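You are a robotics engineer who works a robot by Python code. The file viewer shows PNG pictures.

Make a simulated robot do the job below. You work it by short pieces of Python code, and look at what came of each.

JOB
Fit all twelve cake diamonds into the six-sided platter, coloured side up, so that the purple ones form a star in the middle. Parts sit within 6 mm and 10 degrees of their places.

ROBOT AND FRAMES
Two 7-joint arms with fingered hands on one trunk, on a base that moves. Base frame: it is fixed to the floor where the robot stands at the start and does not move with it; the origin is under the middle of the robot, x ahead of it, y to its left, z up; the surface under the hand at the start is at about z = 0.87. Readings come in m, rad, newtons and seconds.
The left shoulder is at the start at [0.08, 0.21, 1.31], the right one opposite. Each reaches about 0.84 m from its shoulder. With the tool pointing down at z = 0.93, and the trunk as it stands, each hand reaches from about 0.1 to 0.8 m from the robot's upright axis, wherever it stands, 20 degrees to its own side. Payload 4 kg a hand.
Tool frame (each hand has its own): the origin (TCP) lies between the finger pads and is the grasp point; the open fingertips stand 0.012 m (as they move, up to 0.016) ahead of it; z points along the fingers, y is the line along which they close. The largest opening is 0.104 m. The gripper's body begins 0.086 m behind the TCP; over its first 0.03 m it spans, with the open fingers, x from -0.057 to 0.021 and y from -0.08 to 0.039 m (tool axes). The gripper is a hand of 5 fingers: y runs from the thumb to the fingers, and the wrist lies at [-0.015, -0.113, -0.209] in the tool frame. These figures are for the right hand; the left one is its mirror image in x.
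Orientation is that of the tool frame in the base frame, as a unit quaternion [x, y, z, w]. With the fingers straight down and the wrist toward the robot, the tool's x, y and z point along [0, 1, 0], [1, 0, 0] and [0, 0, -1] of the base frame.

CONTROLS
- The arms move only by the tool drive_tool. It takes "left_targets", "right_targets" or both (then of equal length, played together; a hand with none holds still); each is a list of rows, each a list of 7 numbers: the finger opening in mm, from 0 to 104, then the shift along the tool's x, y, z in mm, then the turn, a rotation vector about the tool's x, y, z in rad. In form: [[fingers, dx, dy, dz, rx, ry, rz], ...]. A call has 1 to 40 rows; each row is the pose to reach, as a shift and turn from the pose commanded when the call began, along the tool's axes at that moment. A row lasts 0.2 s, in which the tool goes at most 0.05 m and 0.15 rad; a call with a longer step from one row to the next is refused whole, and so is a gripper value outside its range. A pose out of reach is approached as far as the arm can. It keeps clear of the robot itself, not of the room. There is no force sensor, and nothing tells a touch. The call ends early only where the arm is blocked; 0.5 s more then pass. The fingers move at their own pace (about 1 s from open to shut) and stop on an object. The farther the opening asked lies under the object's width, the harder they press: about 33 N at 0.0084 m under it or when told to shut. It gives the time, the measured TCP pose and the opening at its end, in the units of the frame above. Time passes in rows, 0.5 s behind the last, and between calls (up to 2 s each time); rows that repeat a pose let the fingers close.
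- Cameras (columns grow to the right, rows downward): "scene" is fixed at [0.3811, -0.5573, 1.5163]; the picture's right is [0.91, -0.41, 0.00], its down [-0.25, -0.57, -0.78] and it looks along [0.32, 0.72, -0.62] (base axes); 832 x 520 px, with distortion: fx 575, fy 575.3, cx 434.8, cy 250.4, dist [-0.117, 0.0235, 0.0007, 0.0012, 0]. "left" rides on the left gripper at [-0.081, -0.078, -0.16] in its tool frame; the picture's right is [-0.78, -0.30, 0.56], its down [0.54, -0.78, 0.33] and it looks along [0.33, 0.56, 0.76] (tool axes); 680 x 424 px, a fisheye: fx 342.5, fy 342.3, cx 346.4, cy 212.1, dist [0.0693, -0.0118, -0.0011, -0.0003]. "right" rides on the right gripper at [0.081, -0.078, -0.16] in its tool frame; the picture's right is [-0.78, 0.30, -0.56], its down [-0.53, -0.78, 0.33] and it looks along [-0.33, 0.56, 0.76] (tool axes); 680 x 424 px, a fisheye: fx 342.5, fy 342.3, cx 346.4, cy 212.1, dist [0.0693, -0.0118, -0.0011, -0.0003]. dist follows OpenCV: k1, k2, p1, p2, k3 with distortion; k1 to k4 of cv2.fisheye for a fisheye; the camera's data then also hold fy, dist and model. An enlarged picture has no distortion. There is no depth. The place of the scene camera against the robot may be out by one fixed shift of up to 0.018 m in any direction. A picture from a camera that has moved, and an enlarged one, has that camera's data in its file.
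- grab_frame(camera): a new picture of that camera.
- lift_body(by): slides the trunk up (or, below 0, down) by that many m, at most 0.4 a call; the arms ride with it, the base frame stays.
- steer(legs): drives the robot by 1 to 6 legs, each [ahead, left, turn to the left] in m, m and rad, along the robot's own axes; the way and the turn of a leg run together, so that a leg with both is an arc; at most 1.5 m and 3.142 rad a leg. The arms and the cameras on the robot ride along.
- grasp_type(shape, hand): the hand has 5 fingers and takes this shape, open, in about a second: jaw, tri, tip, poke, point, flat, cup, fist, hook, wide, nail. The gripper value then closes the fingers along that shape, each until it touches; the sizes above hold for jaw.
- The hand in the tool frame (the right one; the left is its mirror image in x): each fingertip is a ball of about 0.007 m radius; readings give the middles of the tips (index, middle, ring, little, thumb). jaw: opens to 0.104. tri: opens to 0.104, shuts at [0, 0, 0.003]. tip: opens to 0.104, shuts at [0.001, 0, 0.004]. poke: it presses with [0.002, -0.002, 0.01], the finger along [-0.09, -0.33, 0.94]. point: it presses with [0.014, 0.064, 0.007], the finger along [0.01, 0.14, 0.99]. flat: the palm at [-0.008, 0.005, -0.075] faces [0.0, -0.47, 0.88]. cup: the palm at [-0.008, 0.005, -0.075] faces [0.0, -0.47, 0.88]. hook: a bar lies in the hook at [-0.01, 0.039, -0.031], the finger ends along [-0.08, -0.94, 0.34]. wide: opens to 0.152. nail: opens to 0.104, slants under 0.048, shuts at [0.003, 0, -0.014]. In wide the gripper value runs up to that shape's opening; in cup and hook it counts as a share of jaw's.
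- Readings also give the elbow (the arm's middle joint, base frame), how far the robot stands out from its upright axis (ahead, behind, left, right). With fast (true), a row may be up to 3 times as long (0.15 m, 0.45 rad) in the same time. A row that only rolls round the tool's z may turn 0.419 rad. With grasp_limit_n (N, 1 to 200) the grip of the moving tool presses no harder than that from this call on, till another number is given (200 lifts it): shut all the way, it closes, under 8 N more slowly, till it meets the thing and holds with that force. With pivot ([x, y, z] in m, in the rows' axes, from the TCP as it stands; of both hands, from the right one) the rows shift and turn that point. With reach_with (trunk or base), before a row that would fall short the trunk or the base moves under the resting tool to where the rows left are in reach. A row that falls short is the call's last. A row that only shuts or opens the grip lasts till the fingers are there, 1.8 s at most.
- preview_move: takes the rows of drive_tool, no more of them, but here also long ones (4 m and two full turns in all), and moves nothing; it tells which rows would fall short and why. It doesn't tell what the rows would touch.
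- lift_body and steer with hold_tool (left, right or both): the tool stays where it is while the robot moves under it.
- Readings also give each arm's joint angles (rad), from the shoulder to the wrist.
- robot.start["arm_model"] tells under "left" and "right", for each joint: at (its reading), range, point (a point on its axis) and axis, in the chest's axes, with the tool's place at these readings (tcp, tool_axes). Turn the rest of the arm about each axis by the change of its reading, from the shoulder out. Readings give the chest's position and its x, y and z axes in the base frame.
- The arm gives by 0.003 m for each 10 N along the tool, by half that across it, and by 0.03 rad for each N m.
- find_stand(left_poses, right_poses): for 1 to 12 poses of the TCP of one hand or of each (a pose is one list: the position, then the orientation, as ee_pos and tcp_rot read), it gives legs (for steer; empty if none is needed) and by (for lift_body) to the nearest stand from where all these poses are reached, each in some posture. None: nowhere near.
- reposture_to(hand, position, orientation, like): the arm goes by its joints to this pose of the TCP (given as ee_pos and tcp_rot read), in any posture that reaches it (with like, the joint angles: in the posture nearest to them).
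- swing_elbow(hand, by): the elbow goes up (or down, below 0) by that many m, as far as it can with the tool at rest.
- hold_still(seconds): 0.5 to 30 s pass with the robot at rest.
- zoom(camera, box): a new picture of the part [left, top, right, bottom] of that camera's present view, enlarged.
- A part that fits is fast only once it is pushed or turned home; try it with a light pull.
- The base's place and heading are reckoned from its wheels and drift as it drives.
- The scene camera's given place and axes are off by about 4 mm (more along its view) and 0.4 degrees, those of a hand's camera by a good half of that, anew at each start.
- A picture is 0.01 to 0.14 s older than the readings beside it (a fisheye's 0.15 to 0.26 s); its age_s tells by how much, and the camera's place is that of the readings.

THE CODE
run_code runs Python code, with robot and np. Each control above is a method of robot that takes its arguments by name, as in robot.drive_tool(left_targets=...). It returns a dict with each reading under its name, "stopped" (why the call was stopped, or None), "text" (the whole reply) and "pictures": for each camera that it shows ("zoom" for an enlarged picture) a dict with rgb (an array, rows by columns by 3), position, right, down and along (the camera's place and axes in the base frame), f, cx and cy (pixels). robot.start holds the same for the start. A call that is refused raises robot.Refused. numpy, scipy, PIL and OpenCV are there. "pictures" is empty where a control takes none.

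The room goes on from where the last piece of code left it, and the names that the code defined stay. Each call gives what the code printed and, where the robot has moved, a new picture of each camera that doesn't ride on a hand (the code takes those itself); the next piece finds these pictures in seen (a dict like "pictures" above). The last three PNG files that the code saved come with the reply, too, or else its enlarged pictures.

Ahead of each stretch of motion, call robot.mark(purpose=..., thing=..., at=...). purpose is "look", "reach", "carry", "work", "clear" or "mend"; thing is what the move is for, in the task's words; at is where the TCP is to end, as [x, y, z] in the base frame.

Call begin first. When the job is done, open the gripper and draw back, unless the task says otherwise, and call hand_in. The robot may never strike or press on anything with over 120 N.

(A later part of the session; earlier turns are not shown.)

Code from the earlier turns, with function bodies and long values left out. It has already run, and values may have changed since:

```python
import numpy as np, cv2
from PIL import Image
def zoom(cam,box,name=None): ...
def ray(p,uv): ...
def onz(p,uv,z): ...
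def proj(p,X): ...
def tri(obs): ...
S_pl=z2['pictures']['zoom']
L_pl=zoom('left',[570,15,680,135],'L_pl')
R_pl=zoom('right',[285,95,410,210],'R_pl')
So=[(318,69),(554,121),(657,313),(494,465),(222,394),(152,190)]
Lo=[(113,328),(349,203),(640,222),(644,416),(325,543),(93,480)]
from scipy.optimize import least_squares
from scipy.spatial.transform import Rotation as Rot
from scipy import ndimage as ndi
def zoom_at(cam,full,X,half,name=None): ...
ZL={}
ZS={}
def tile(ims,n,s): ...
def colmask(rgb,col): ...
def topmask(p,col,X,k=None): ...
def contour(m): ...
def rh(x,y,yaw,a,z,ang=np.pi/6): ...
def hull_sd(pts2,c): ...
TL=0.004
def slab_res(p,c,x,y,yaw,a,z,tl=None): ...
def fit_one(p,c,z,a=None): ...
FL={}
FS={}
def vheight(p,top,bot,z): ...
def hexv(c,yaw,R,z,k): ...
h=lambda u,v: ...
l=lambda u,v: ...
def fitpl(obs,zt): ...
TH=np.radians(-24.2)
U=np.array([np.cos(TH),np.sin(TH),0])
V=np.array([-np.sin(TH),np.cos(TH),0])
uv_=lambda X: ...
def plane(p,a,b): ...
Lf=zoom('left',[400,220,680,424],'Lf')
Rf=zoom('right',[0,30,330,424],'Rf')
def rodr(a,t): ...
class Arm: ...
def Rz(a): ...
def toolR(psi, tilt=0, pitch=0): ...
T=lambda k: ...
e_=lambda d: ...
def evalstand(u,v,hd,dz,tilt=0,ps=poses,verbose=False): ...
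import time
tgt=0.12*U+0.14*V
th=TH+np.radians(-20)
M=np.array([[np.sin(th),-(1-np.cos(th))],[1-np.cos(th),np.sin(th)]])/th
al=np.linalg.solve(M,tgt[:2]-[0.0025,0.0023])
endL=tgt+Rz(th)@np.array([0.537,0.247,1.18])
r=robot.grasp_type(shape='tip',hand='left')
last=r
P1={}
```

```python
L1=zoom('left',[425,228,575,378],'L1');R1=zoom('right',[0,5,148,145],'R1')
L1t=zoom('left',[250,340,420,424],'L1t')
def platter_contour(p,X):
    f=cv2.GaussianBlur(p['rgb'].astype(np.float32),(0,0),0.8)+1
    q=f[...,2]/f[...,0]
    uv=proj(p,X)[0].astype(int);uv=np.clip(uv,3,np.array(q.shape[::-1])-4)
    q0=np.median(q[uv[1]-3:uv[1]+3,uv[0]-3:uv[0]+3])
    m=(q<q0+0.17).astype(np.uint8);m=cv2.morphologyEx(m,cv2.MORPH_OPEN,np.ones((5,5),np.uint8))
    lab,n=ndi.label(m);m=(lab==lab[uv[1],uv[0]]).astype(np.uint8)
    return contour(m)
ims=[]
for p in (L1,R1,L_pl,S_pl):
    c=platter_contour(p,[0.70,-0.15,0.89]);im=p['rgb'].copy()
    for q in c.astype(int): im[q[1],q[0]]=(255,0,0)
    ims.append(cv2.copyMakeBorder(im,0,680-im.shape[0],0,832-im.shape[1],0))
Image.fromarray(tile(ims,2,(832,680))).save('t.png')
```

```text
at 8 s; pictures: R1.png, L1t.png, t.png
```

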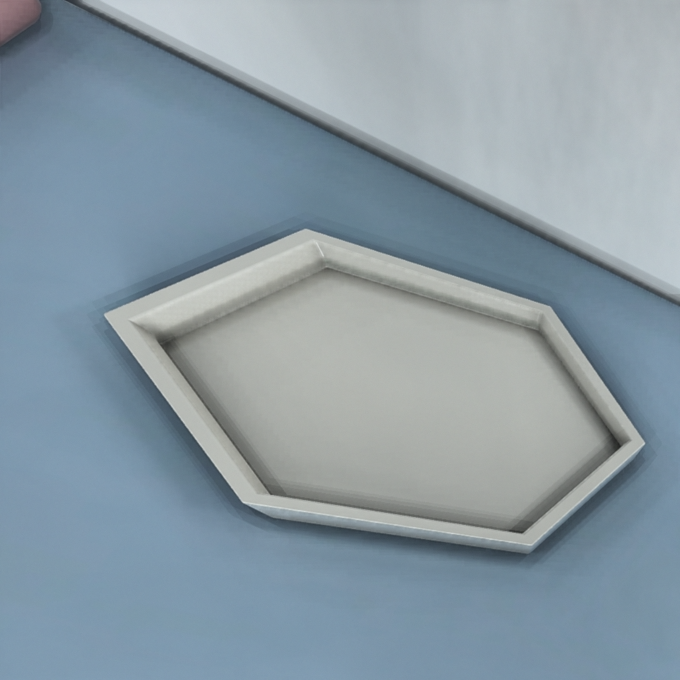

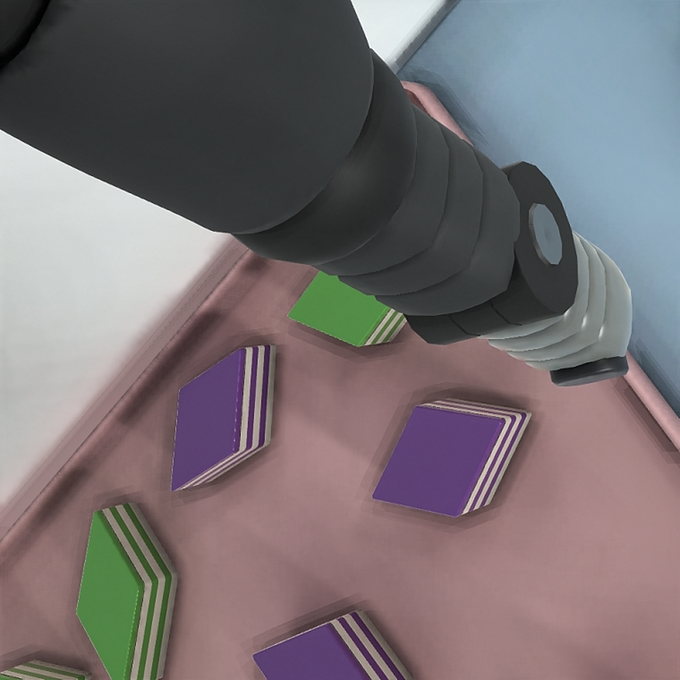

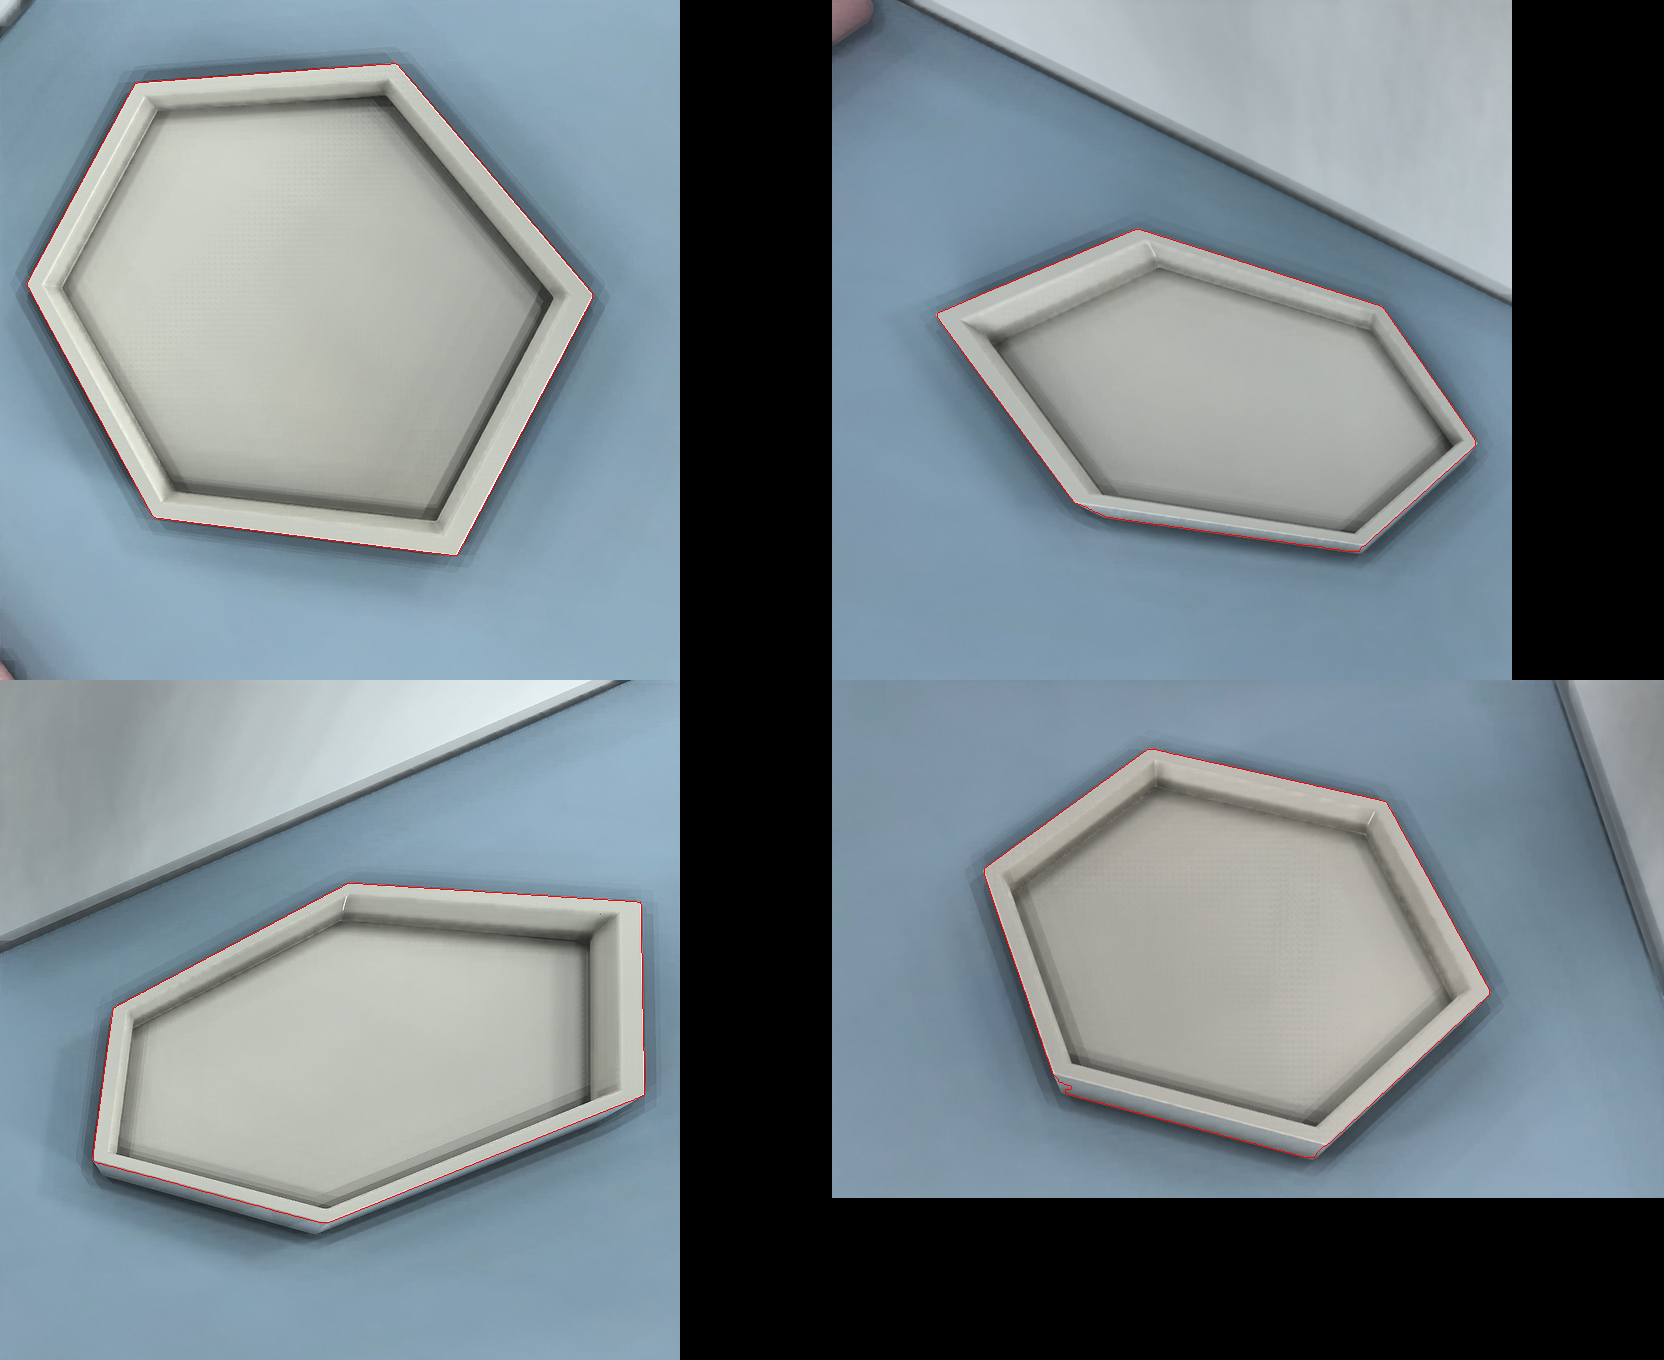

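```python
def edge_pts(p,A,B,inside,mode,win=5,n=24,lo=0.12,hi=0.88,thr=None):
    # subpixel edge points along the projected segment A-B; feature falls from inside to outside
    f=p.setdefault('_f',{})
    if mode not in f:
        g=cv2.GaussianBlur(p['rgb'].astype(np.float32),(0,0),0.7)
        f[mode]={'lum':g.mean(2),'G':g[...,1]-0.5*(g[...,0]+g[...,2]),'P':g[...,2]-g[...,1]}[mode]
    F=f[mode];H,W=F.shape
    s=np.linspace(lo,hi,n);P=proj(p,np.outer(1-s,A)+np.outer(s,B));d=P[-1]-P[0];d/=np.linalg.norm(d);nn=np.array([d[1],-d[0]])
    if (proj(p,inside)[0]-P[0])@nn>0: nn=-nn
    t=np.arange(-win,win+0.01,0.25);out=[]
    for q in P:
        S=q+np.outer(t,nn)
        if S.min()<1 or S[:,0].max()>W-2 or S[:,1].max()>H-2: continue
        v=ndi.map_coordinates(F,[S[:,1],S[:,0]],order=1);g=-ndi.gaussian_filter1d(v,2,order=1,mode='nearest')*4
        i=np.argmax(g)
        if i<2 or i>len(t)-3 or g[i]<(thr or (12 if mode=='lum' else 5)): continue
        j=slice(max(i-4,0),i+5);w=np.clip(g[j]-0.5*g[i],0,None)
        out.append(q+nn*(w@t[j]/w.sum()))
    return np.array(out).reshape(-1,2)
def line_res(p,A,B,pts):
    a,b=proj(p,[A,B]);d=(b-a)/np.linalg.norm(b-a);return (pts-a)@np.array([d[1],-d[0]])
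def pl_edges(p,t,win=6):
    E=[]
    for k in range(6):
        A,B=hexv(t[:2],t[2],t[4],t[3],k),hexv(t[:2],t[2],t[4],t[3],k+1)
        E.append(edge_pts(p,A,B,[t[0],t[1],t[3]],'lum',win,n=16))
    return E
def pl_res(p,t,E):
    return np.concatenate([line_res(p,hexv(t[:2],t[2],t[4],t[3],k),hexv(t[:2],t[2],t[4],t[3],k+1),E[k]) for k in range(6)])
def pl_fit(p,t0,corners=None,free=(0,1,2,4)):
    t=np.array(t0,float);free=list(free)
    if corners is not None:
        W=onz(p,corners,t[3])[:,:2];t[:2]=W.mean(0);t[4]=np.linalg.norm(W-t[:2],axis=1).mean()
    for win in (8,4,3):
        E=pl_edges(p,t,win)
        def f(x): tt=t.copy();tt[free]=x;return pl_res(p,tt,E)
        r=least_squares(f,t[free],loss='cauchy',f_scale=0.7,x_scale=1e-3);t[free]=r.x
    return t,E,np.median(np.abs(r.fun))
t0=[0.70,-0.15,0.33,0.893,0.09];PE={}
for n,p,c in [('L1',L1,[(135,83),(397,63),(593,296),(457,555),(154,517),(27,284)]),('R1',R1,[(104,315),(305,229),(550,306),(645,443),(531,546),(243,502)]),('L0',L_pl,Lo),('S',S_pl,So),('R0',R_pl,None)]:
    tt=list(t0)
    if c is None: tt[:2]=[0.7005,-0.1465];tt[4]=0.0895
    t,E,e=pl_fit(p,tt,c);PE[n]=(p,E);print(n,t,np.degrees(t[2]).round(2),e.round(2),[len(x) for x in E])
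```

```text
L1 [ 0.7036 -0.147   0.3365  0.893   0.0904] 19.28 0.04 [16, 16, 16, 16, 16, 16]
R1 [ 0.703  -0.1447  0.3341  0.893   0.0899] 19.14 0.24 [16, 16, 16, 16, 16, 16]
L0 [ 0.702  -0.1496  0.3316  0.893   0.09  ] 19.0 0.08 [16, 16, 16, 16, 16, 16]
S [ 0.7125 -0.1441  0.3184  0.893   0.0909] 18.24 0.21 [16, 16, 16, 16, 16, 16]
R0 [ 0.7017 -0.1456  0.3277  0.893   0.0901] 18.78 0.22 [16, 4, 16, 0, 8, 16]
at 8 s; pictures: none, as the robot has not moved
```

```python
def pc_segs(p,x,y,yaw,z,a,tl,Rm=None):
    Q=rh(0,0,yaw,a,0);up=np.array([0,0,1.])
    if Rm is not None: Q=Q@Rm.T;up=Rm@up
    c=np.array([x,y,z]);Q=Q+c;S=[]
    for k in range(4):
        A,B=Q[k],Q[(k+1)%4];n=np.cross(B-A,up);n/=np.linalg.norm(n)
        vis=(p['position']-A)@n>0
        S.append((A-up*tl*vis,B-up*tl*vis))
    return S
A_=0.0363
def pc_edges(p,col,t,win=4,a=None,Rm=None):
    return [edge_pts(p,A,B,[t[0],t[1],t[3]],col,win,n=12) for A,B in pc_segs(p,t[0],t[1],t[2],t[3],a or A_,TL,Rm)]
def pc_res(p,t,E,a=None,tl=None,Rm=None):
    return np.concatenate([line_res(p,A,B,e) for (A,B),e in zip(pc_segs(p,t[0],t[1],t[2],t[3],a or A_,tl or TL,Rm),E)])
def pc_fit(p,col,t0,free=(0,1,2),wins=None):
    t=np.array(t0,float);free=list(free)
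    px=p['f']/((t[[0,1,3]]-p['position'])@p['along'])/1000
    for win in wins or (3.5*px,1.5*px,0.8*px):
        E=pc_edges(p,col,t,max(win,2.5))
        if sum(len(e)>=3 for e in E)<2: return None,E,99
        def f(x): tt=t.copy();tt[free]=x;return pc_res(p,tt,E)
        r=least_squares(f,t[free],loss='cauchy',f_scale=max(0.7,win/6),x_scale=np.array([1e-3,1e-3,0.03,1e-3])[free]);t[free]=r.x
    return t,E,np.median(np.abs(r.fun))
VIEWS=[] # (camera, pose id, stage, picture, object, edges)
for n,cam,pid,st in [('L1','left','L1',1),('R1','right','R1',1),('L0','left','L0',0),('R0','right','R0',0),('S','scene','S',0)]:
    VIEWS.append((cam,pid,st,PE[n][0],'pl',PE[n][1]))
for k in FL:
    for cam,pid,p,F in(('left','L0',ZL[k],FL[k]),('scene','S',ZS[k],FS[k])):
        t,E,e=pc_fit(p,k[0],[F[0],F[1],F[2],0.897]);VIEWS.append((cam,pid,0,p,k,E))
for k in('P1','P2','G4','G1'):
    F=FL[k];t,E,e=pc_fit(L1t,k[0],[F[0],F[1]+0.003,F[2],0.897],wins=(14,8,3));print(k,t,t[:3]-F[:3],e,[len(x) for x in E]);VIEWS.append(('left','L1',1,L1t,k,E))
for k in('P1','P4','G1','G2','P3'):
    F=FL[k];t,E,e=pc_fit(Rf,k[0],[F[0],F[1]+0.003,F[2],0.897],wins=(5,3,3));print(k,t,t[:3]-F[:3],e,[len(x) for x in E]);VIEWS.append(('right','R0',0,Rf,k,E))
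def corr(p,d,extra=None,odo=None):
    B=np.stack([p['right'],p['down'],p['along']],1);q=dict(p)
    pos=p['position']+B@d[:3];B=B@Rot.from_rotvec(d[3:6]).as_matrix()
    if extra is not None: pos=pos+extra[:3];B=Rot.from_rotvec(extra[3:]).as_matrix()@B
    if odo is not None: R=Rz(odo[2]);pos=R@pos+[odo[0],odo[1],0];B=R@B
    q['position']=pos;q['right'],q['down'],q['along']=B.T;return q
PAR={'left':np.zeros(6),'right':np.zeros(6),'scene':np.zeros(6),'odo':np.zeros(3),'pl':np.array([0.7035,-0.146,0.335,0.893,0.09]),'dim':np.array([0.9,0.0363,0.004])}
for k in FL: PAR[k]=np.array(FL[k][:3])
SIG={'left':[.002]*3+[.004]*3,'right':[.002]*3+[.004]*3,'scene':[.012]*3+[.007]*3,'odo':[.005,.005,.008]}
def view_cam(v,P):
    cam,pid,st,p=v[:4]
    return corr(p,P[cam],P.get('n'+pid),P['odo'] if st==0 and cam!='scene' else None)
def BA(views,P,pn=(0.0006,0.0012)):
    P=dict(P)
    for v in views:
        if v[0]!='scene': P.setdefault('n'+v[1],np.zeros(6))
    keys=list(P);sz=np.cumsum([0]+[len(P[k]) for k in keys]);x0=np.concatenate([P[k] for k in keys])
    un=lambda x:{k:x[sz[i]:sz[i+1]] for i,k in enumerate(keys)}
    def vres(v,Q):
        q=view_cam(v,Q)
        if v[4]=='pl': return pl_res(q,Q['pl'],v[5])/1.2
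        return pc_res(q,np.r_[Q[v[4]],Q['dim'][0]],v[5],Q['dim'][1],Q['dim'][2])/1.5
    def f(x):
        Q=un(x);r=[vres(v,Q) for v in views];r=[np.sign(a)*np.sqrt(np.log1p(a*a)+1e-12) for a in r]
        for k in keys:
            if k in SIG: r.append(Q[k]/SIG[k])
            elif k[0]=='n': r.append(Q[k]/np.repeat(pn,3))
        return np.concatenate(r)
    from scipy.sparse import lil_matrix
    Q=un(x0);rows=[];
    for v in views: rows.append((len(vres(v,Q)),[v[0],'n'+v[1],v[4],'odo','dim']))
    for k in keys:
        if k in SIG or k[0]=='n': rows.append((len(P[k]),[k]))
    S=lil_matrix((sum(a for a,_ in rows),len(x0)));i=0
    for n,ks in rows:
        for k in ks:
            if k in keys: j=keys.index(k);S[i:i+n,sz[j]:sz[j+1]]=1
        i+=n
    from scipy.optimize._numdiff import approx_derivative,group_columns
    g=group_columns(S)
    jac=lambda x:approx_derivative(f,x,method='2-point',abs_step=1e-7,sparsity=(S,g)).toarray()
    r=least_squares(f,x0,jac=jac,x_scale=1e-3,max_nfev=40)
    cov=np.linalg.pinv(r.jac.T@r.jac)
    return un(r.x),un(np.sqrt(np.diag(cov))),r
t0=time.time();PAR,SD,rr=BA(VIEWS,PAR);print(time.time()-t0,rr.cost,len(rr.fun))
for k in PAR: print(k,PAR[k],SD[k])
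```

```text
P1 [0.828  0.0715 0.9347 0.897 ] [-0.0015  0.009   0.0327] 1.0134970386029742 [12, 12, 12, 12]
P2 [0.9332 0.1157 1.4587 0.897 ] [-0.0004  0.0093  0.0208] 0.7271468521753994 [12, 12, 12, 12]
G4 [0.949  0.1991 2.3809 0.897 ] [-0.0004  0.0095  0.0078] 0.40756546490958867 [12, 12, 12, 10]
Traceback (most recent call last):
  File "code18", line 32, in <module>
    F=FL[k];t,E,e=pc_fit(L1t,k[0],[F[0],F[1]+0.003,F[2],0.897],wins=(14,8,3));print(k,t,t[:3]-F[:3],e,[len(x) for x in E]);VIEWS.append(('left','L1',1,L1t,k,E))
                                                                                        ~^^^^
TypeError: 'NoneType' object is not subscriptable
at 8 s; pictures: none, as the robot has not moved
```

```python
for k in('P1','P4','G1','G2','P3'):
    F=FL[k];t,E,e=pc_fit(Rf,k[0],[F[0],F[1]+0.003,F[2],0.897],wins=(5,3,3))
    if t is not None: print(k,t,t[:3]-F[:3],e,[len(x) for x in E]);VIEWS.append(('right','R0',0,Rf,k,E))
def corr(p,d,extra=None,odo=None):
    B=np.stack([p['right'],p['down'],p['along']],1);q=dict(p)
    pos=p['position']+B@d[:3];B=B@Rot.from_rotvec(d[3:6]).as_matrix()
    if extra is not None: pos=pos+extra[:3];B=Rot.from_rotvec(extra[3:]).as_matrix()@B
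    if odo is not None: R=Rz(odo[2]);pos=R@pos+[odo[0],odo[1],0];B=R@B
    q['position']=pos;q['right'],q['down'],q['along']=B.T;return q
PAR={'left':np.zeros(6),'right':np.zeros(6),'scene':np.zeros(6),'odo':np.zeros(3),'pl':np.array([0.7035,-0.146,0.335,0.893,0.09]),'dim':np.array([0.9,0.0363,0.004])}
for k in FL: PAR[k]=np.array(FL[k][:3])
SIG={'left':[.002]*3+[.004]*3,'right':[.002]*3+[.004]*3,'scene':[.012]*3+[.007]*3,'odo':[.005,.005,.008]}
def view_cam(v,P):
    cam,pid,st,p=v[:4]
    return corr(p,P[cam],P.get('n'+pid),P['odo'] if st==0 and cam!='scene' else None)
from scipy.sparse import lil_matrix
from scipy.optimize._numdiff import approx_derivative,group_columns
def BA(views,P,pn=(0.0006,0.0012)):
    P=dict(P)
    for v in views:
        if v[0]!='scene': P.setdefault('n'+v[1],np.zeros(6))
    keys=list(P);sz=np.cumsum([0]+[len(P[k]) for k in keys]);x0=np.concatenate([P[k] for k in keys])
    un=lambda x:{k:x[sz[i]:sz[i+1]] for i,k in enumerate(keys)}
    def vres(v,Q):
        q=view_cam(v,Q)
        if v[4]=='pl': return pl_res(q,Q['pl'],v[5])/1.2
        return pc_res(q,np.r_[Q[v[4]],Q['dim'][0]],v[5],Q['dim'][1],Q['dim'][2])/2.0
    def f(x):
        Q=un(x);r=[vres(v,Q) for v in views];r=[np.sign(a)*np.sqrt(2*(np.sqrt(1+a*a)-1)+1e-14) for a in r]
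        for k in keys:
            if k in SIG: r.append(Q[k]/SIG[k])
            elif k[0]=='n': r.append(Q[k]/np.repeat(pn,3))
        return np.concatenate(r)
    Q=un(x0);rows=[];
    for v in views: rows.append((len(vres(v,Q)),[v[0],'n'+v[1],v[4],'odo','dim']))
    for k in keys:
        if k in SIG or k[0]=='n': rows.append((len(P[k]),[k]))
    S=lil_matrix((sum(a for a,_ in rows),len(x0)));i=0
    for n,ks in rows:
        for k in ks:
            if k in keys and n: j=keys.index(k);S[i:i+n,sz[j]:sz[j+1]]=1
        i+=n
    g=group_columns(S)
    jac=lambda x:approx_derivative(f,x,method='2-point',abs_step=1e-7,sparsity=(S,g)).toarray()
    r=least_squares(f,x0,jac=jac,x_scale=1e-3,max_nfev=30,ftol=1e-5)
    cov=np.linalg.pinv(r.jac.T@r.jac)
    return un(r.x),un(np.sqrt(np.diag(cov))),r
t0=time.time();PAR,SD,rr=BA(VIEWS,PAR);print(time.time()-t0,rr.cost,len(rr.fun))
for k in PAR: print(k,PAR[k],SD[k])
```

```text
P1 [0.8361 0.0701 0.9209 0.897 ] [0.0066 0.0076 0.0188] 0.039263620961458356 [12, 12, 12, 12]
P4 [0.7366 0.1178 3.1377 0.897 ] [ 0.0052  0.0078 -0.0184] 0.19507351646949395 [12, 12, 12, 12]
G1 [ 0.8961  0.0386 -2.4066  0.897 ] [0.0079 0.0074 0.0324] 0.11010270425790644 [12, 12, 12, 12]
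G2 [0.7558 0.1794 2.8272 0.897 ] [ 0.0059  0.0084 -0.0132] 0.12438773287267585 [12, 12, 12, 12]
P3 [ 0.8525  0.1611 -2.8429  0.897 ] [ 0.0075  0.008  -0.0105] 0.059219811774696735 [12, 12, 12, 12]
6.542286157608032 43.83915756144978 2000
left [0.     0.0013 0.0009 0.0026 0.0006 0.0024] [0.0019 0.0015 0.0015 0.0018 0.0015 0.0022]
right [ 0.0016 -0.0004 -0.0003 -0.004   0.002  -0.0021] [0.0015 0.0017 0.0015 0.002  0.0015 0.0022]
scene [-0.0011  0.0075  0.0009  0.0008 -0.0088 -0.0093] [0.0021 0.0019 0.0048 0.0008 0.0022 0.0018]
odo [0.001  0.0007 0.0038] [0.0016 0.0026 0.0016]
pl [ 0.7034 -0.1463  0.3322  0.8918  0.0902] [0.0026 0.0016 0.0029 0.0043 0.0009]
dim [0.9026 0.0368 0.0034] [0.0042 0.0004 0.0001]
G1 [ 0.8837  0.037  -2.4433] [0.0042 0.0026 0.0062]
P1 [0.8255 0.0683 0.9085] [0.0037 0.0028 0.0051]
P2 [0.9285 0.1113 1.4408] [0.0047 0.0032 0.0061]
P3 [ 0.8407  0.1573 -2.8362] [0.0039 0.0035 0.0056]
P4 [0.7283 0.1148 3.1495] [0.0029 0.0031 0.0059]
G2 [0.7468 0.1749 2.838 ] [0.0031 0.0036 0.0054]
G3 [0.7799 0.2158 2.72  ] [0.0034 0.004  0.0059]
G4 [0.9444 0.1934 2.3773] [0.0049 0.0039 0.0066]
G5 [0.9735 0.2629 0.981 ] [0.0052 0.0046 0.0068]
P5 [0.8368 0.2606 2.4319] [0.0039 0.0045 0.0064]
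P6 [0.893  0.3167 2.4711] [0.0045 0.005  0.0071]
G6 [0.8344 0.338  1.1593] [0.004  0.0052 0.0075]
nL1 [-0.0002 -0.     -0.0008  0.0003  0.0007 -0.0005] [0.0006 0.0005 0.0005 0.001  0.0011 0.0011]
nR1 [ 0.0002  0.      0.0007  0.0001 -0.001   0.    ] [0.0006 0.0005 0.0005 0.0011 0.001  0.0011]
nL0 [ 0.0001  0.0003  0.0007  0.0002 -0.0008  0.0001] [0.0006 0.0005 0.0005 0.0009 0.0011 0.0011]
nR0 [-0.0001 -0.0003 -0.0006 -0.0011  0.0009 -0.0001] [0.0006 0.0005 0.0005 0.001  0.001  0.0011]
at 8 s; pictures: none, as the robot has not moved
```

```python
from scipy.spatial.transform import Slerp
def rd(r,h='left'): return np.array(r[h+'_ee_pos']),Rot.from_quat(r[h+'_tcp_rot']).as_matrix()
HD=last['robot x, y, heading'][2]
CMD={'left':[np.array([0.7237,-0.1211,1.183]),toolR(np.radians(-44.22))],'right':[np.array([0.390,-0.2877,1.0942]),toolR(np.radians(-44.22))]}
print(Rot.from_matrix(CMD['left'][1].T@rd(last)[1]).as_rotvec())
def rows_of(path,h='left',base=None):
    p0,R0_=base or CMD[h]
    return [[round(float(w),1)]+[round(float(a),2) for a in R0_.T@(p-p0)*1000]+[round(float(a),5) for a in Rot.from_matrix(R0_.T@R).as_rotvec()] for p,R,w in path]
def sm(x): x=np.clip(x,0,1);return x*x*(3-2*x)
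def timed(P,Rs,W,vs=0.044,ws=0.13,v0=0.2,v1=0.15,acc=0.35):
    d=np.maximum(np.linalg.norm(np.diff(P,axis=0),axis=1)/vs,(Rs[:-1].inv()*Rs[1:]).magnitude()/ws)+1e-9
    s=np.r_[0,np.cumsum(d)];L=s[-1];sm_=(s[1:]+s[:-1])/2
    v=np.minimum(1,np.minimum(np.sqrt(v0**2+2*acc*sm_),np.sqrt(v1**2+2*acc*(L-sm_))))
    t=np.r_[0,np.cumsum(d/v)];n=max(1,int(np.ceil(t[-1])));i=np.interp(np.linspace(0,t[-1],n+1)[1:],t,np.arange(len(t)))
    sl=Slerp(np.arange(len(t)),Rs)
    return [(np.array([np.interp(k,np.arange(len(t)),P[:,j]) for j in range(3)]),sl(k).as_matrix(),np.interp(k,np.arange(len(t)),W)) for k in i]
def bez(C,n):
    s=np.linspace(0,1,n)[:,None];C=[np.array(c,float) for c in C]
    while len(C)>1: C=[(1-s)*a+s*b for a,b in zip(C[:-1],C[1:])]
    return C[0]
Z=np.array([0,0,1.])
def arc(p0,R0_,p1,R1,w0,w1,lift=0.0,h0=0.04,h1=0.04,via=None,rot=(0.0,0.95),**kw):
    a=p0+Z*lift;mid=[] if via is None else [via]
    P=bez([a,a+Z*h0]+mid+[p1+Z*h1,p1],200);s=np.r_[0,np.cumsum(np.linalg.norm(np.diff(P,axis=0),axis=1))];s/=s[-1]
    f=sm((s-rot[0])/(rot[1]-rot[0]));g=sm(s/0.6)
    if lift>0: P=np.vstack([bez([p0,a],30)[:-1],P]);f=np.r_[np.zeros(29),f];g=np.r_[np.zeros(29),g]
    Rs=Slerp([0,1],Rot.from_matrix([R0_,R1]))(f)
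    return timed(P,Rs,w0+(w1-w0)*g,**kw)
def grip_psi(yaw,ch,near):
    psi=yaw+ch*np.radians(60);return near+(psi-near+np.pi/2)%np.pi-np.pi/2
def slot(name,pl=None,out=None):
    pl=PAR['pl'] if pl is None else pl;k=int(name[1])
    if name[0]=='p': a=pl[2]+np.radians(-30+60*k);r=0.0349+(0.0012 if k%2 else 0);yaw=a
    else: a=pl[2]+np.radians(60*k);r=0.0604+0.0004;yaw=a+np.pi/2
    return pl[:2]+r*np.array([np.cos(a),np.sin(a)]),yaw
d2r=lambda d:np.radians(d)+TH
PLAN=[('P4','p3',-1,-35,-47,0),('G2','g1',-1,-53,-47,0),('P1','p1',-1,16,13,0),('P6','p5',1,46,13,15),('G1','g4',-1,4,-47,0),('G3','g3',1,60,13,0),('G4','g5',1,40,-47,0),('G5','g2',-1,20,13,10),('G6','g0',-1,30,73,15),('P3','p0',-1,-18,-47,0),('P5','p2',1,44,13,0),('P2','p4',1,-13,-47,0)]
for k,s,ch,a,b,tl in PLAN:
    pa=grip_psi(PAR[k][2],ch,d2r(a));xy,yw=slot(s);pb=grip_psi(yw,ch,d2r(b))
    path=[(np.r_[PAR[k][:2],0.94],toolR(pa,np.radians(tl)),44),(np.r_[PAR[k][:2],0.90],toolR(pa,np.radians(tl)),44),(np.r_[xy,0.95],toolR(pb,np.radians(tl)),44),(np.r_[xy,0.90],toolR(pb,np.radians(tl)),44)]
    r=robot.preview_move(left_targets=rows_of(path))
    print(k,s,round(np.degrees(pa-TH)),round(np.degrees(pb-TH)),r['text'][:300].replace('\n',' | '))
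```

```text
[ 0.0026 -0.0011 -0.0003]
P4 p3 -35 -47 every row is in reach | left fingertips at the last pose, as now bent (base frame): [[0.686, -0.194, 0.899], [0.674, -0.133, 0.948], [0.688, -0.125, 0.956], [0.699, -0.12, 0.963], [0.647, -0.083, 0.899]]
G2 g1 -53 -47 every row is in reach | left fingertips at the last pose, as now bent (base frame): [[0.732, -0.141, 0.899], [0.721, -0.08, 0.948], [0.735, -0.072, 0.956], [0.746, -0.067, 0.963], [0.694, -0.03, 0.899]]
P1 p1 16 13 every row is in reach | left fingertips at the last pose, as now bent (base frame): [[0.783, -0.13, 0.899], [0.724, -0.109, 0.948], [0.724, -0.093, 0.956], [0.725, -0.081, 0.963], [0.667, -0.108, 0.899]]
P6 p5 46 13 every row is in reach | left fingertips at the last pose, as now bent (base frame): [[0.771, -0.191, 0.899], [0.709, -0.183, 0.948], [0.709, -0.169, 0.96], [0.71, -0.16, 0.97], [0.655, -0.169, 0.899]]
G1 g4 4 -47 every row is in reach | left fingertips at the last pose, as now bent (base frame): [[0.709, -0.261, 0.899], [0.698, -0.199, 0.948], [0.712, -0.191, 0.956], [0.723, -0.186, 0.963], [0.671, -0.149, 0.899]]
G3 g3 60 13 every row is in reach | left fingertips at the last pose, as now bent (base frame): [[0.701, -0.177, 0.899], [0.642, -0.157, 0.948], [0.642, -0.14, 0.956], [0.644, -0.128, 0.963], [0.586, -0.155, 0.899]]
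G4 g5 40 -47 every row is in reach | left fingertips at the last pose, as now bent (base frame): [[0.767, -0.241, 0.899], [0.755, -0.179, 0.948], [0.769, -0.171, 0.956], [0.78, -0.167, 0.963], [0.728, -0.129, 0.899]]
G5 g2 20 13 every row is in reach | left fingertips at the last pose, as now bent (base frame): [[0.713, -0.117, 0.899], [0.652, -0.105, 0.949], [0.652, -0.09, 0.959], [0.653, -0.08, 0.968], [0.597, -0.095, 0.899]]
G6 g0 31 73 every row is in reach | left fingertips at the last pose, as now bent (base frame): [[0.797, -0.082, 0.899], [0.76, -0.132, 0.948], [0.747, -0.125, 0.96], [0.739, -0.12, 0.97], [0.72, -0.171, 0.899]]
P3 p0 -18 -47 every row is in reach | left fingertips at the last pose, as now bent (base frame): [[0.755, -0.208, 0.899], [0.743, -0.146, 0.948], [0.758, -0.138, 0.956], [0.769, -0.133, 0.963], [0.717, -0.096, 0.899]]
P5 p2 44 13 every row is in reach | left fingertips at the last pose, as now bent (base frame): [[0.748, -0.124, 0.899], [0.688, -0.104, 0.948], [0.689, -0.088, 0.956], [0.69, -0.076, 0.963], [0.632, -0.102, 0.899]]
P2 p4 -13 -47 every row is in reach | left fingertips at the last pose, as now bent (base frame): [[0.698, -0.227, 0.899], [0.686, -0.166, 0.948], [0.701, -0.158, 0.956], [0.712, -0.153, 0.963], [0.66, -0.116, 0.899]]
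at 10 s; pictures: scene
```

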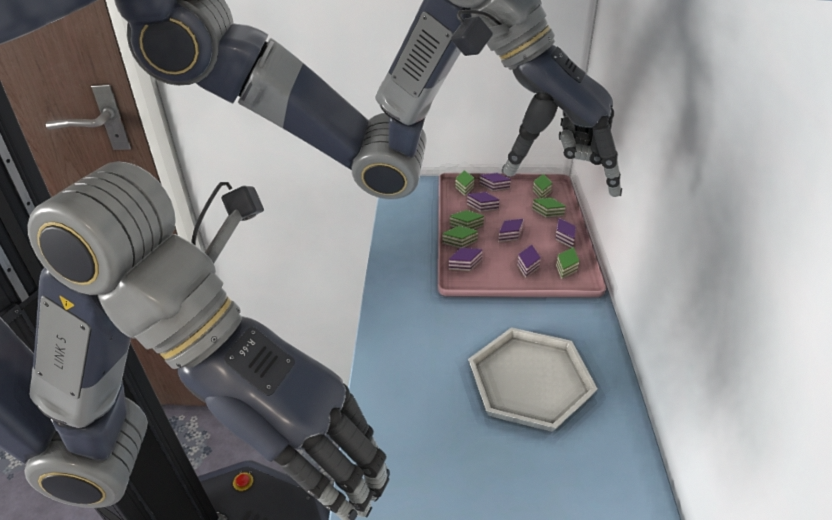

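```python
LOG=[]
def go(path,purpose,thing,rpath=None,**kw):
    global last
    robot.mark(purpose=purpose,thing=thing,at=[round(float(a),4) for a in path[-1][0]])
    a=dict(left_targets=rows_of(path))
    if rpath is not None: a['right_targets']=rows_of(rpath,'right')
    r=robot.drive_tool(**a,**kw);last=r
    CMD['left']=[path[-1][0].copy(),path[-1][1].copy()];CMD['w']=path[-1][2]
    if rpath is not None: CMD['right']=[rpath[-1][0].copy(),rpath[-1][1].copy()]
    p,R=rd(r);e=(p-path[-1][0])*1000;er=Rot.from_matrix(R@path[-1][1].T).as_rotvec()
    LOG.append((purpose,thing,path[-1],p,R,r['left_grip_width'],r['left_fingertips']))
    print(purpose,len(path),'rows; stopped:',r['stopped'],'| err mm',e.round(1),'deg',np.degrees(er).round(2),'| w',r['left_grip_width'],'| tips',r['left_fingertips'][0],r['left_fingertips'][4],'| elbow',uv_(np.array(r['left_elbow']))[0].round(2),r['left_elbow'][2],'| q',r['left_joint angles'],'| chest z',r['chest position'][2])
    if r['stopped']: print(r['text'])
    return r
k,s,ch,a,b,tl=PLAN[0]
pa=grip_psi(PAR[k][2],ch,d2r(a))
path=arc(*CMD['left'],np.r_[PAR[k][:2],0.942],toolR(pa),100,46,h0=0.0,h1=0.10)
n=len(path);pr0,Rr0=CMD['right']
rp=[(pr0+sm((i+1)/n)*(-0.10*V-0.03*U-0.04*Z),Rr0,104) for i in range(n)]
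r=go(path,'reach','purple cake diamond',rpath=rp)
def look(name='left0'):
    p=robot.grab_frame(camera='left')['pictures']['left']
    if name: Image.fromarray(p['rgb']).resize((1360,848),Image.LANCZOS).save(name+'.png')
    return p
F2=look()
```

```text
reach 10 rows; stopped: None | err mm [-1.3 -0.8  3.8] deg [-0.17  0.19  0.04] | w 0.0458 | tips [-0.0003, 0.0301, 0.0038] [0.0001, -0.0313, 0.0028] | elbow [0.3  0.35] 1.016 | q [1.077, 0.244, -0.171, 1.752, 0.634, -1.679, -0.995] | chest z 1.3088
at 13 s; pictures: scene, left0.png
```

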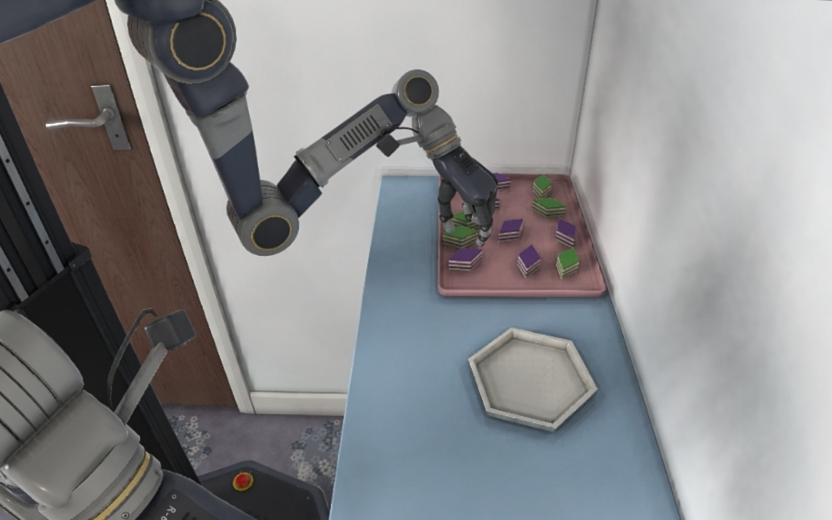

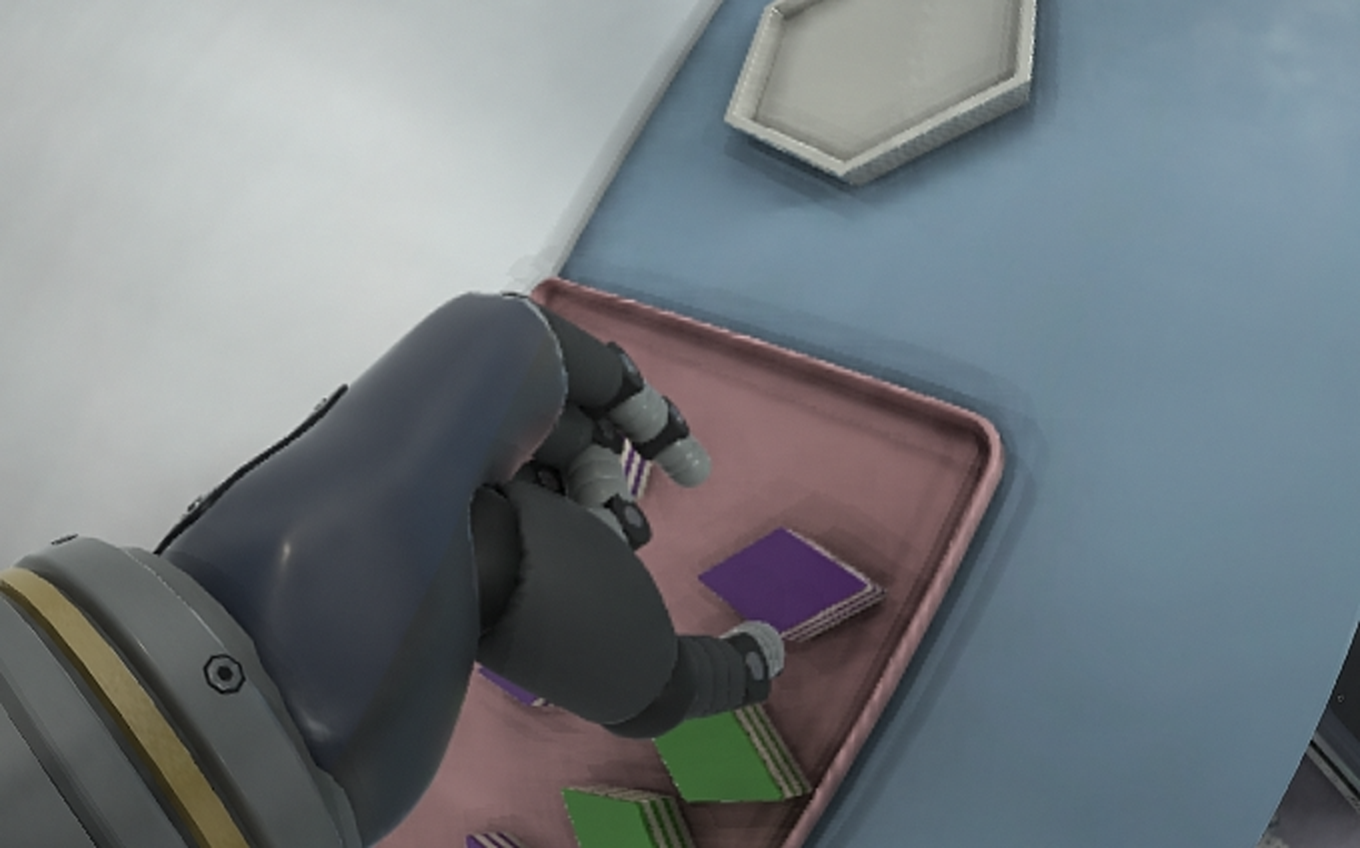

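```python
r=robot.grab_frame(camera='left');print(r.keys(),r['text'])
p0=robot.start['pictures']['left'];t0_,R0s=rd(robot.start)
Bc=lambda p:Rot.from_matrix(np.stack([p['right'],p['down'],p['along']],1)).as_matrix()
camT=R0s.T@(p0['position']-t0_);camR=R0s.T@Bc(p0);print(camT,camR.T)
def tool_of(p):
    R=Bc(p)@camR.T;return p['position']-R@camT,R
print(tool_of(P1['left']),tool_of(F2)[0]-CMD['left'][0],tool_of(r['pictures']['left'])[0]-CMD['left'][0])
F2=r['pictures']['left']
def cam_corr(p,cam='left'): return corr(p,PAR[cam])
def add_piece_view(k,full,pid,half=55,show=None):
    X=np.r_[PAR[k][:2],PAR['dim'][0]];z=zoom_at('left',full,X,half);q=cam_corr(z)
    t,E,e=pc_fit(q,k[0],np.r_[PAR[k],PAR['dim'][0]])
    if t is None: print(k,'no fit');return
    print(k,'d mm',((t[:2]-PAR[k][:2])*1000).round(1),'deg',np.degrees(t[2]-PAR[k][2]).round(1),'res',round(e,2),[len(x) for x in E])
    VIEWS.append(('left',pid,1,z,k,E))
    if show is not None: show.append(draw(z,E))
    return t
def draw(z,E):
    im=z['rgb'].copy()
    for e in E:
        for u in e: cv2.circle(im,tuple(int(a) for a in u.round()),3,(255,255,0),-1)
    return im
A_=PAR['dim'][1];TL=PAR['dim'][2]
ims=[]
for k in ('P4','G2','G3'): add_piece_view(k,F2,'L2',show=ims)
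z=zoom('left',[355,0,525,110]);t,E,e=pl_fit(cam_corr(z),PAR['pl'],free=(0,1,2));print(t-PAR['pl'],e,[len(x) for x in E]);ims.append(draw(z,E));VIEWS.append(('left','L2',1,z,'pl',E))
Image.fromarray(tile(ims,2,(680,680))).save('t.png')
PAR,SD,rr=BA(VIEWS,PAR)
for k in ('left','scene','pl','dim','P4','nL2'): print(k,PAR[k],SD[k])
Sh=zoom('scene',[420,195,560,283],'Sh')
```

```text
dict_keys(['stopped', 'text', 'taken', 'pictures']) taken
[-0.0815 -0.0768 -0.16  ] [[-0.7761 -0.2956  0.557 ]
 [ 0.5349 -0.7765  0.3331]
 [ 0.334   0.5565  0.7608]]
(array([ 0.7254, -0.1195,  1.1838]), array([[ 0.6964,  0.7177, -0.0031],
       [ 0.7177, -0.6964,  0.0014],
       [-0.0012, -0.0032, -1.    ]])) [0.0006 0.0018 0.002 ] [0.0006 0.0018 0.002 ]
P4 d mm [-1.1  3.3] deg 0.3 res 0.35 [12, 12, 10, 12]
G2 no fit
G3 d mm [-2.4  2.9] deg 0.4 res 0.38 [6, 12, 9, 0]
numpy/_core/fromnumeric.py:3860: RuntimeWarning: Mean of empty slice.
  return _methods._mean(a, axis=axis, dtype=dtype,
numpy/_core/_methods.py:144: RuntimeWarning: invalid value encountered in scalar divide
  ret = ret.dtype.type(ret / rcount)
[-0.053  -0.2617  0.0011  0.      0.    ] nan [0, 0, 0, 0, 0, 0]
left [-0.0012  0.0013  0.0015  0.0019  0.0004  0.0029] [0.0014 0.0014 0.0014 0.0016 0.0015 0.0018]
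scene [ 0.      0.008  -0.0019  0.001  -0.0099 -0.0103] [0.0019 0.0016 0.0021 0.0008 0.0018 0.0015]
pl [ 0.7053 -0.1455  0.3336  0.8888  0.0909] [0.0014 0.0014 0.0023 0.0017 0.0002]
dim [0.8997 0.0372 0.0034] [0.0017 0.0001 0.0001]
P4 [0.7301 0.1176 3.1537] [0.0014 0.0014 0.0033]
nL2 [ 0.0001 -0.0003 -0.0003  0.0007 -0.0002 -0.0015] [0.0005 0.0005 0.0005 0.0011 0.0011 0.001 ]
at 13 s; pictures: t.png, Sh.png
```

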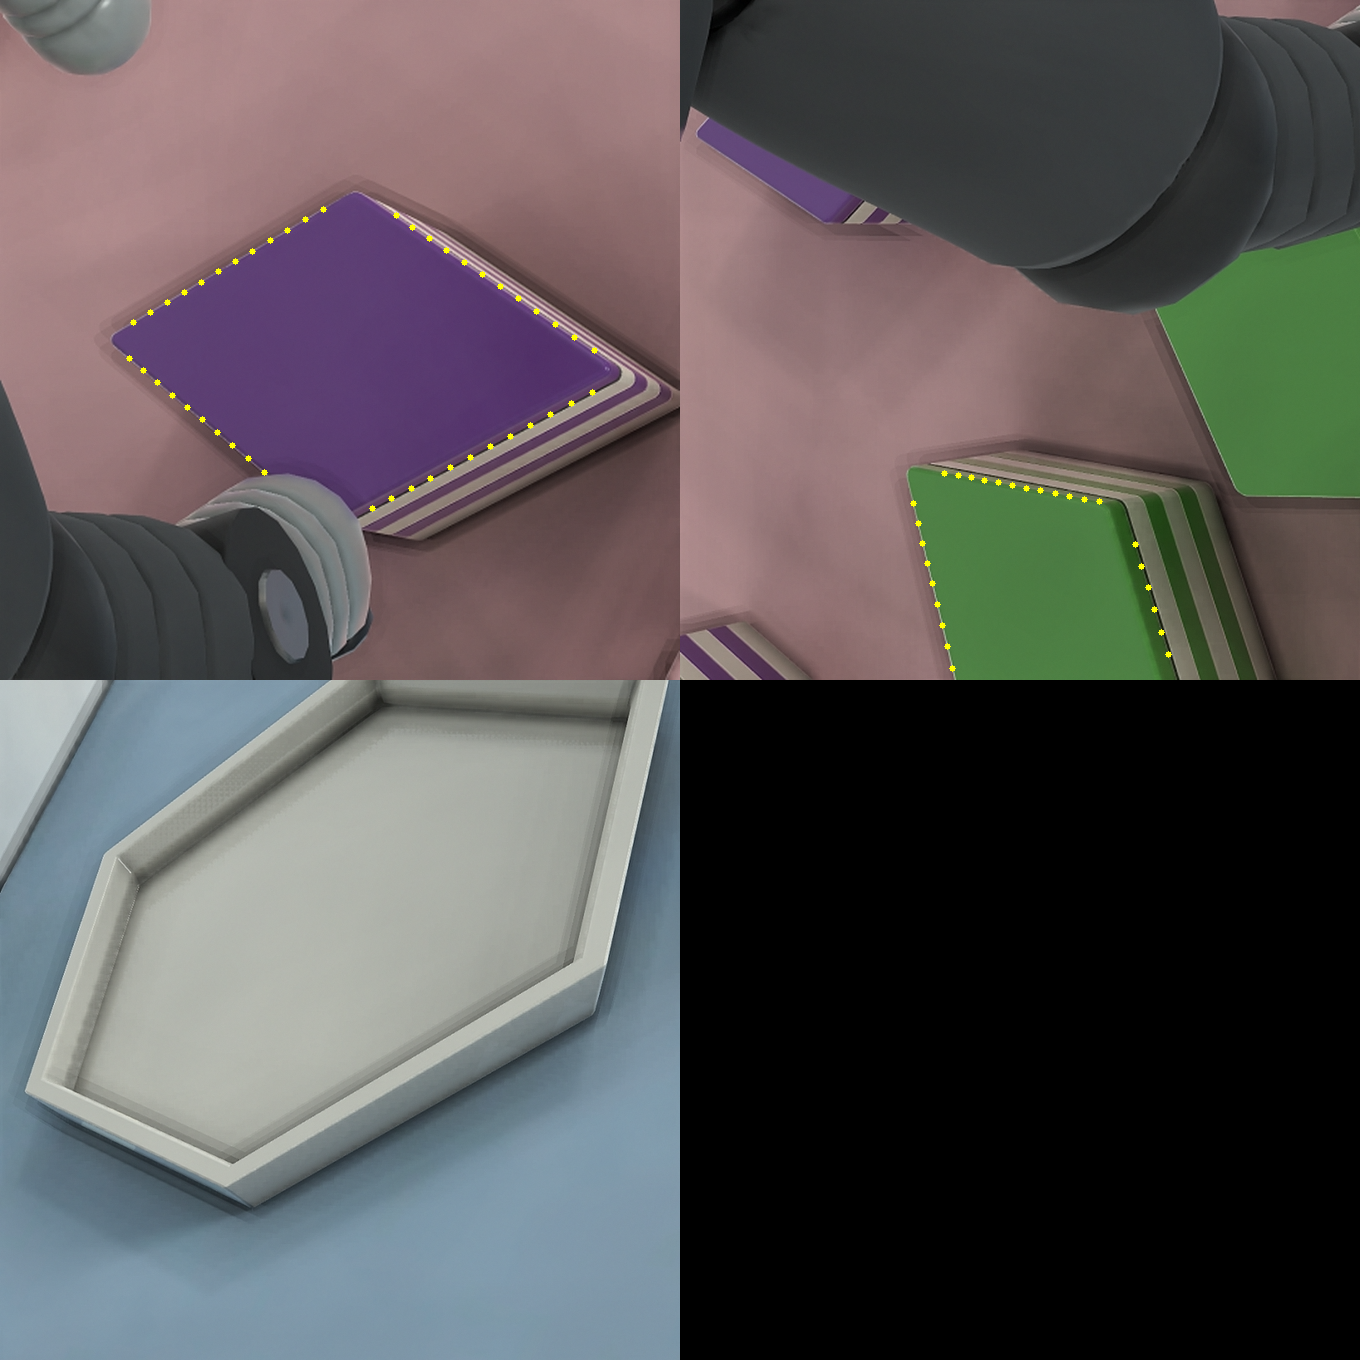

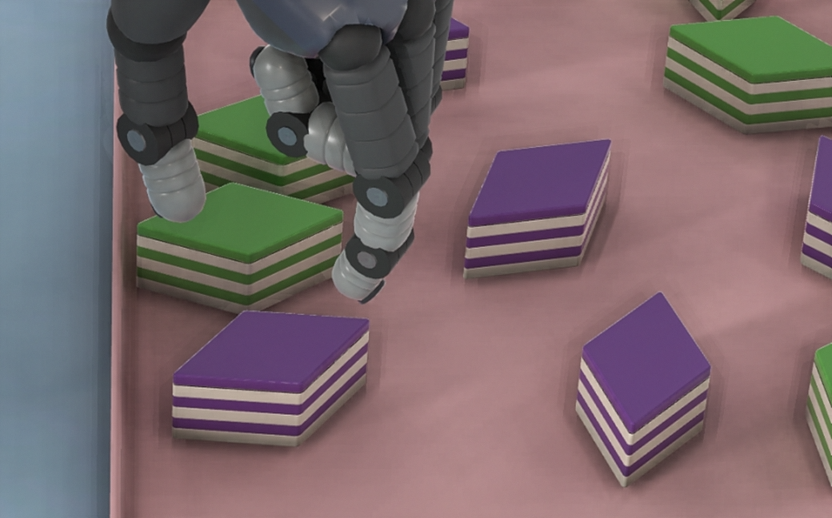

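```python
import warnings;warnings.filterwarnings('ignore')
camT=np.array([-0.081,-0.078,-0.16])
zpl=VIEWS.pop()[3]
print(proj(cam_corr(zpl),[hexv(PAR['pl'][:2],PAR['pl'][2],PAR['pl'][4],PAR['pl'][3],k) for k in range(6)]))
Zt=zoom('left',[310,205,420,345])
def circ(p,uv,r,a0,a1,n=25,sign=1):
    # fit a circle to the rim of a pale fingertip between two angles (deg)
    g=cv2.GaussianBlur(p['rgb'].astype(np.float32),(0,0),0.8);c=np.array([*uv,r],float)
    for win in (10,5):
        pts=[]
        for a in np.radians(np.linspace(a0,a1,n)):
            d=np.array([np.cos(a),np.sin(a)]);t=np.arange(c[2]-win,c[2]+win,0.25);S=c[:2]+np.outer(t,d)
            v=np.stack([ndi.map_coordinates(g[...,j],[S[:,1],S[:,0]],order=1) for j in range(3)],1)
            v=v/v.sum(1,keepdims=True);gr=np.linalg.norm(ndi.gaussian_filter1d(v,3,axis=0,order=1,mode='nearest'),axis=1);pts.append(S[np.argmax(gr)])
        pts=np.array(pts);c=least_squares(lambda c:np.linalg.norm(pts-c[:2],axis=1)-c[2],c,loss='cauchy').x
    return c,pts
tp,tR=tool_of(F2);tips=np.array(last['left_fingertips'])[[0,4]]
W=tp+tips@tR.T;Wc=CMD['left'][0]+tips@CMD['left'][1].T
ims=[]
for p,q in((Zt,cam_corr(Zt)),(Sh,cam_corr(Sh,'scene'))):
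    im=cv2.resize(p['rgb'],None,fx=2,fy=2,interpolation=cv2.INTER_CUBIC)
    for X in W:
        u=proj(q,X)[0];rad=q['f']*0.007/((X-q['position'])@q['along']);print(u,rad)
        cv2.circle(im,tuple(int(a) for a in (u*2+0.5).round()),int(rad*2),(255,0,0),1)
    ims.append(im)
Image.fromarray(ims[0]).save('a.png');Image.fromarray(ims[1][200:800,100:1000]).save('b.png')
```

```text
[[ 23.4632 409.3063]
 [223.7688 505.169 ]
 [606.3911 281.5668]
 [675.1781 -35.9679]
 [379.864  -40.5391]
 [103.0042 171.3757]]
[231.813 130.064] 52.575028893079605
[385.5175 576.556 ] 63.032608716547045
[366.8241 279.0749] 25.150068449774448
[186.5753 198.2956] 24.42308219078082
at 13 s; pictures: a.png, b.png
```

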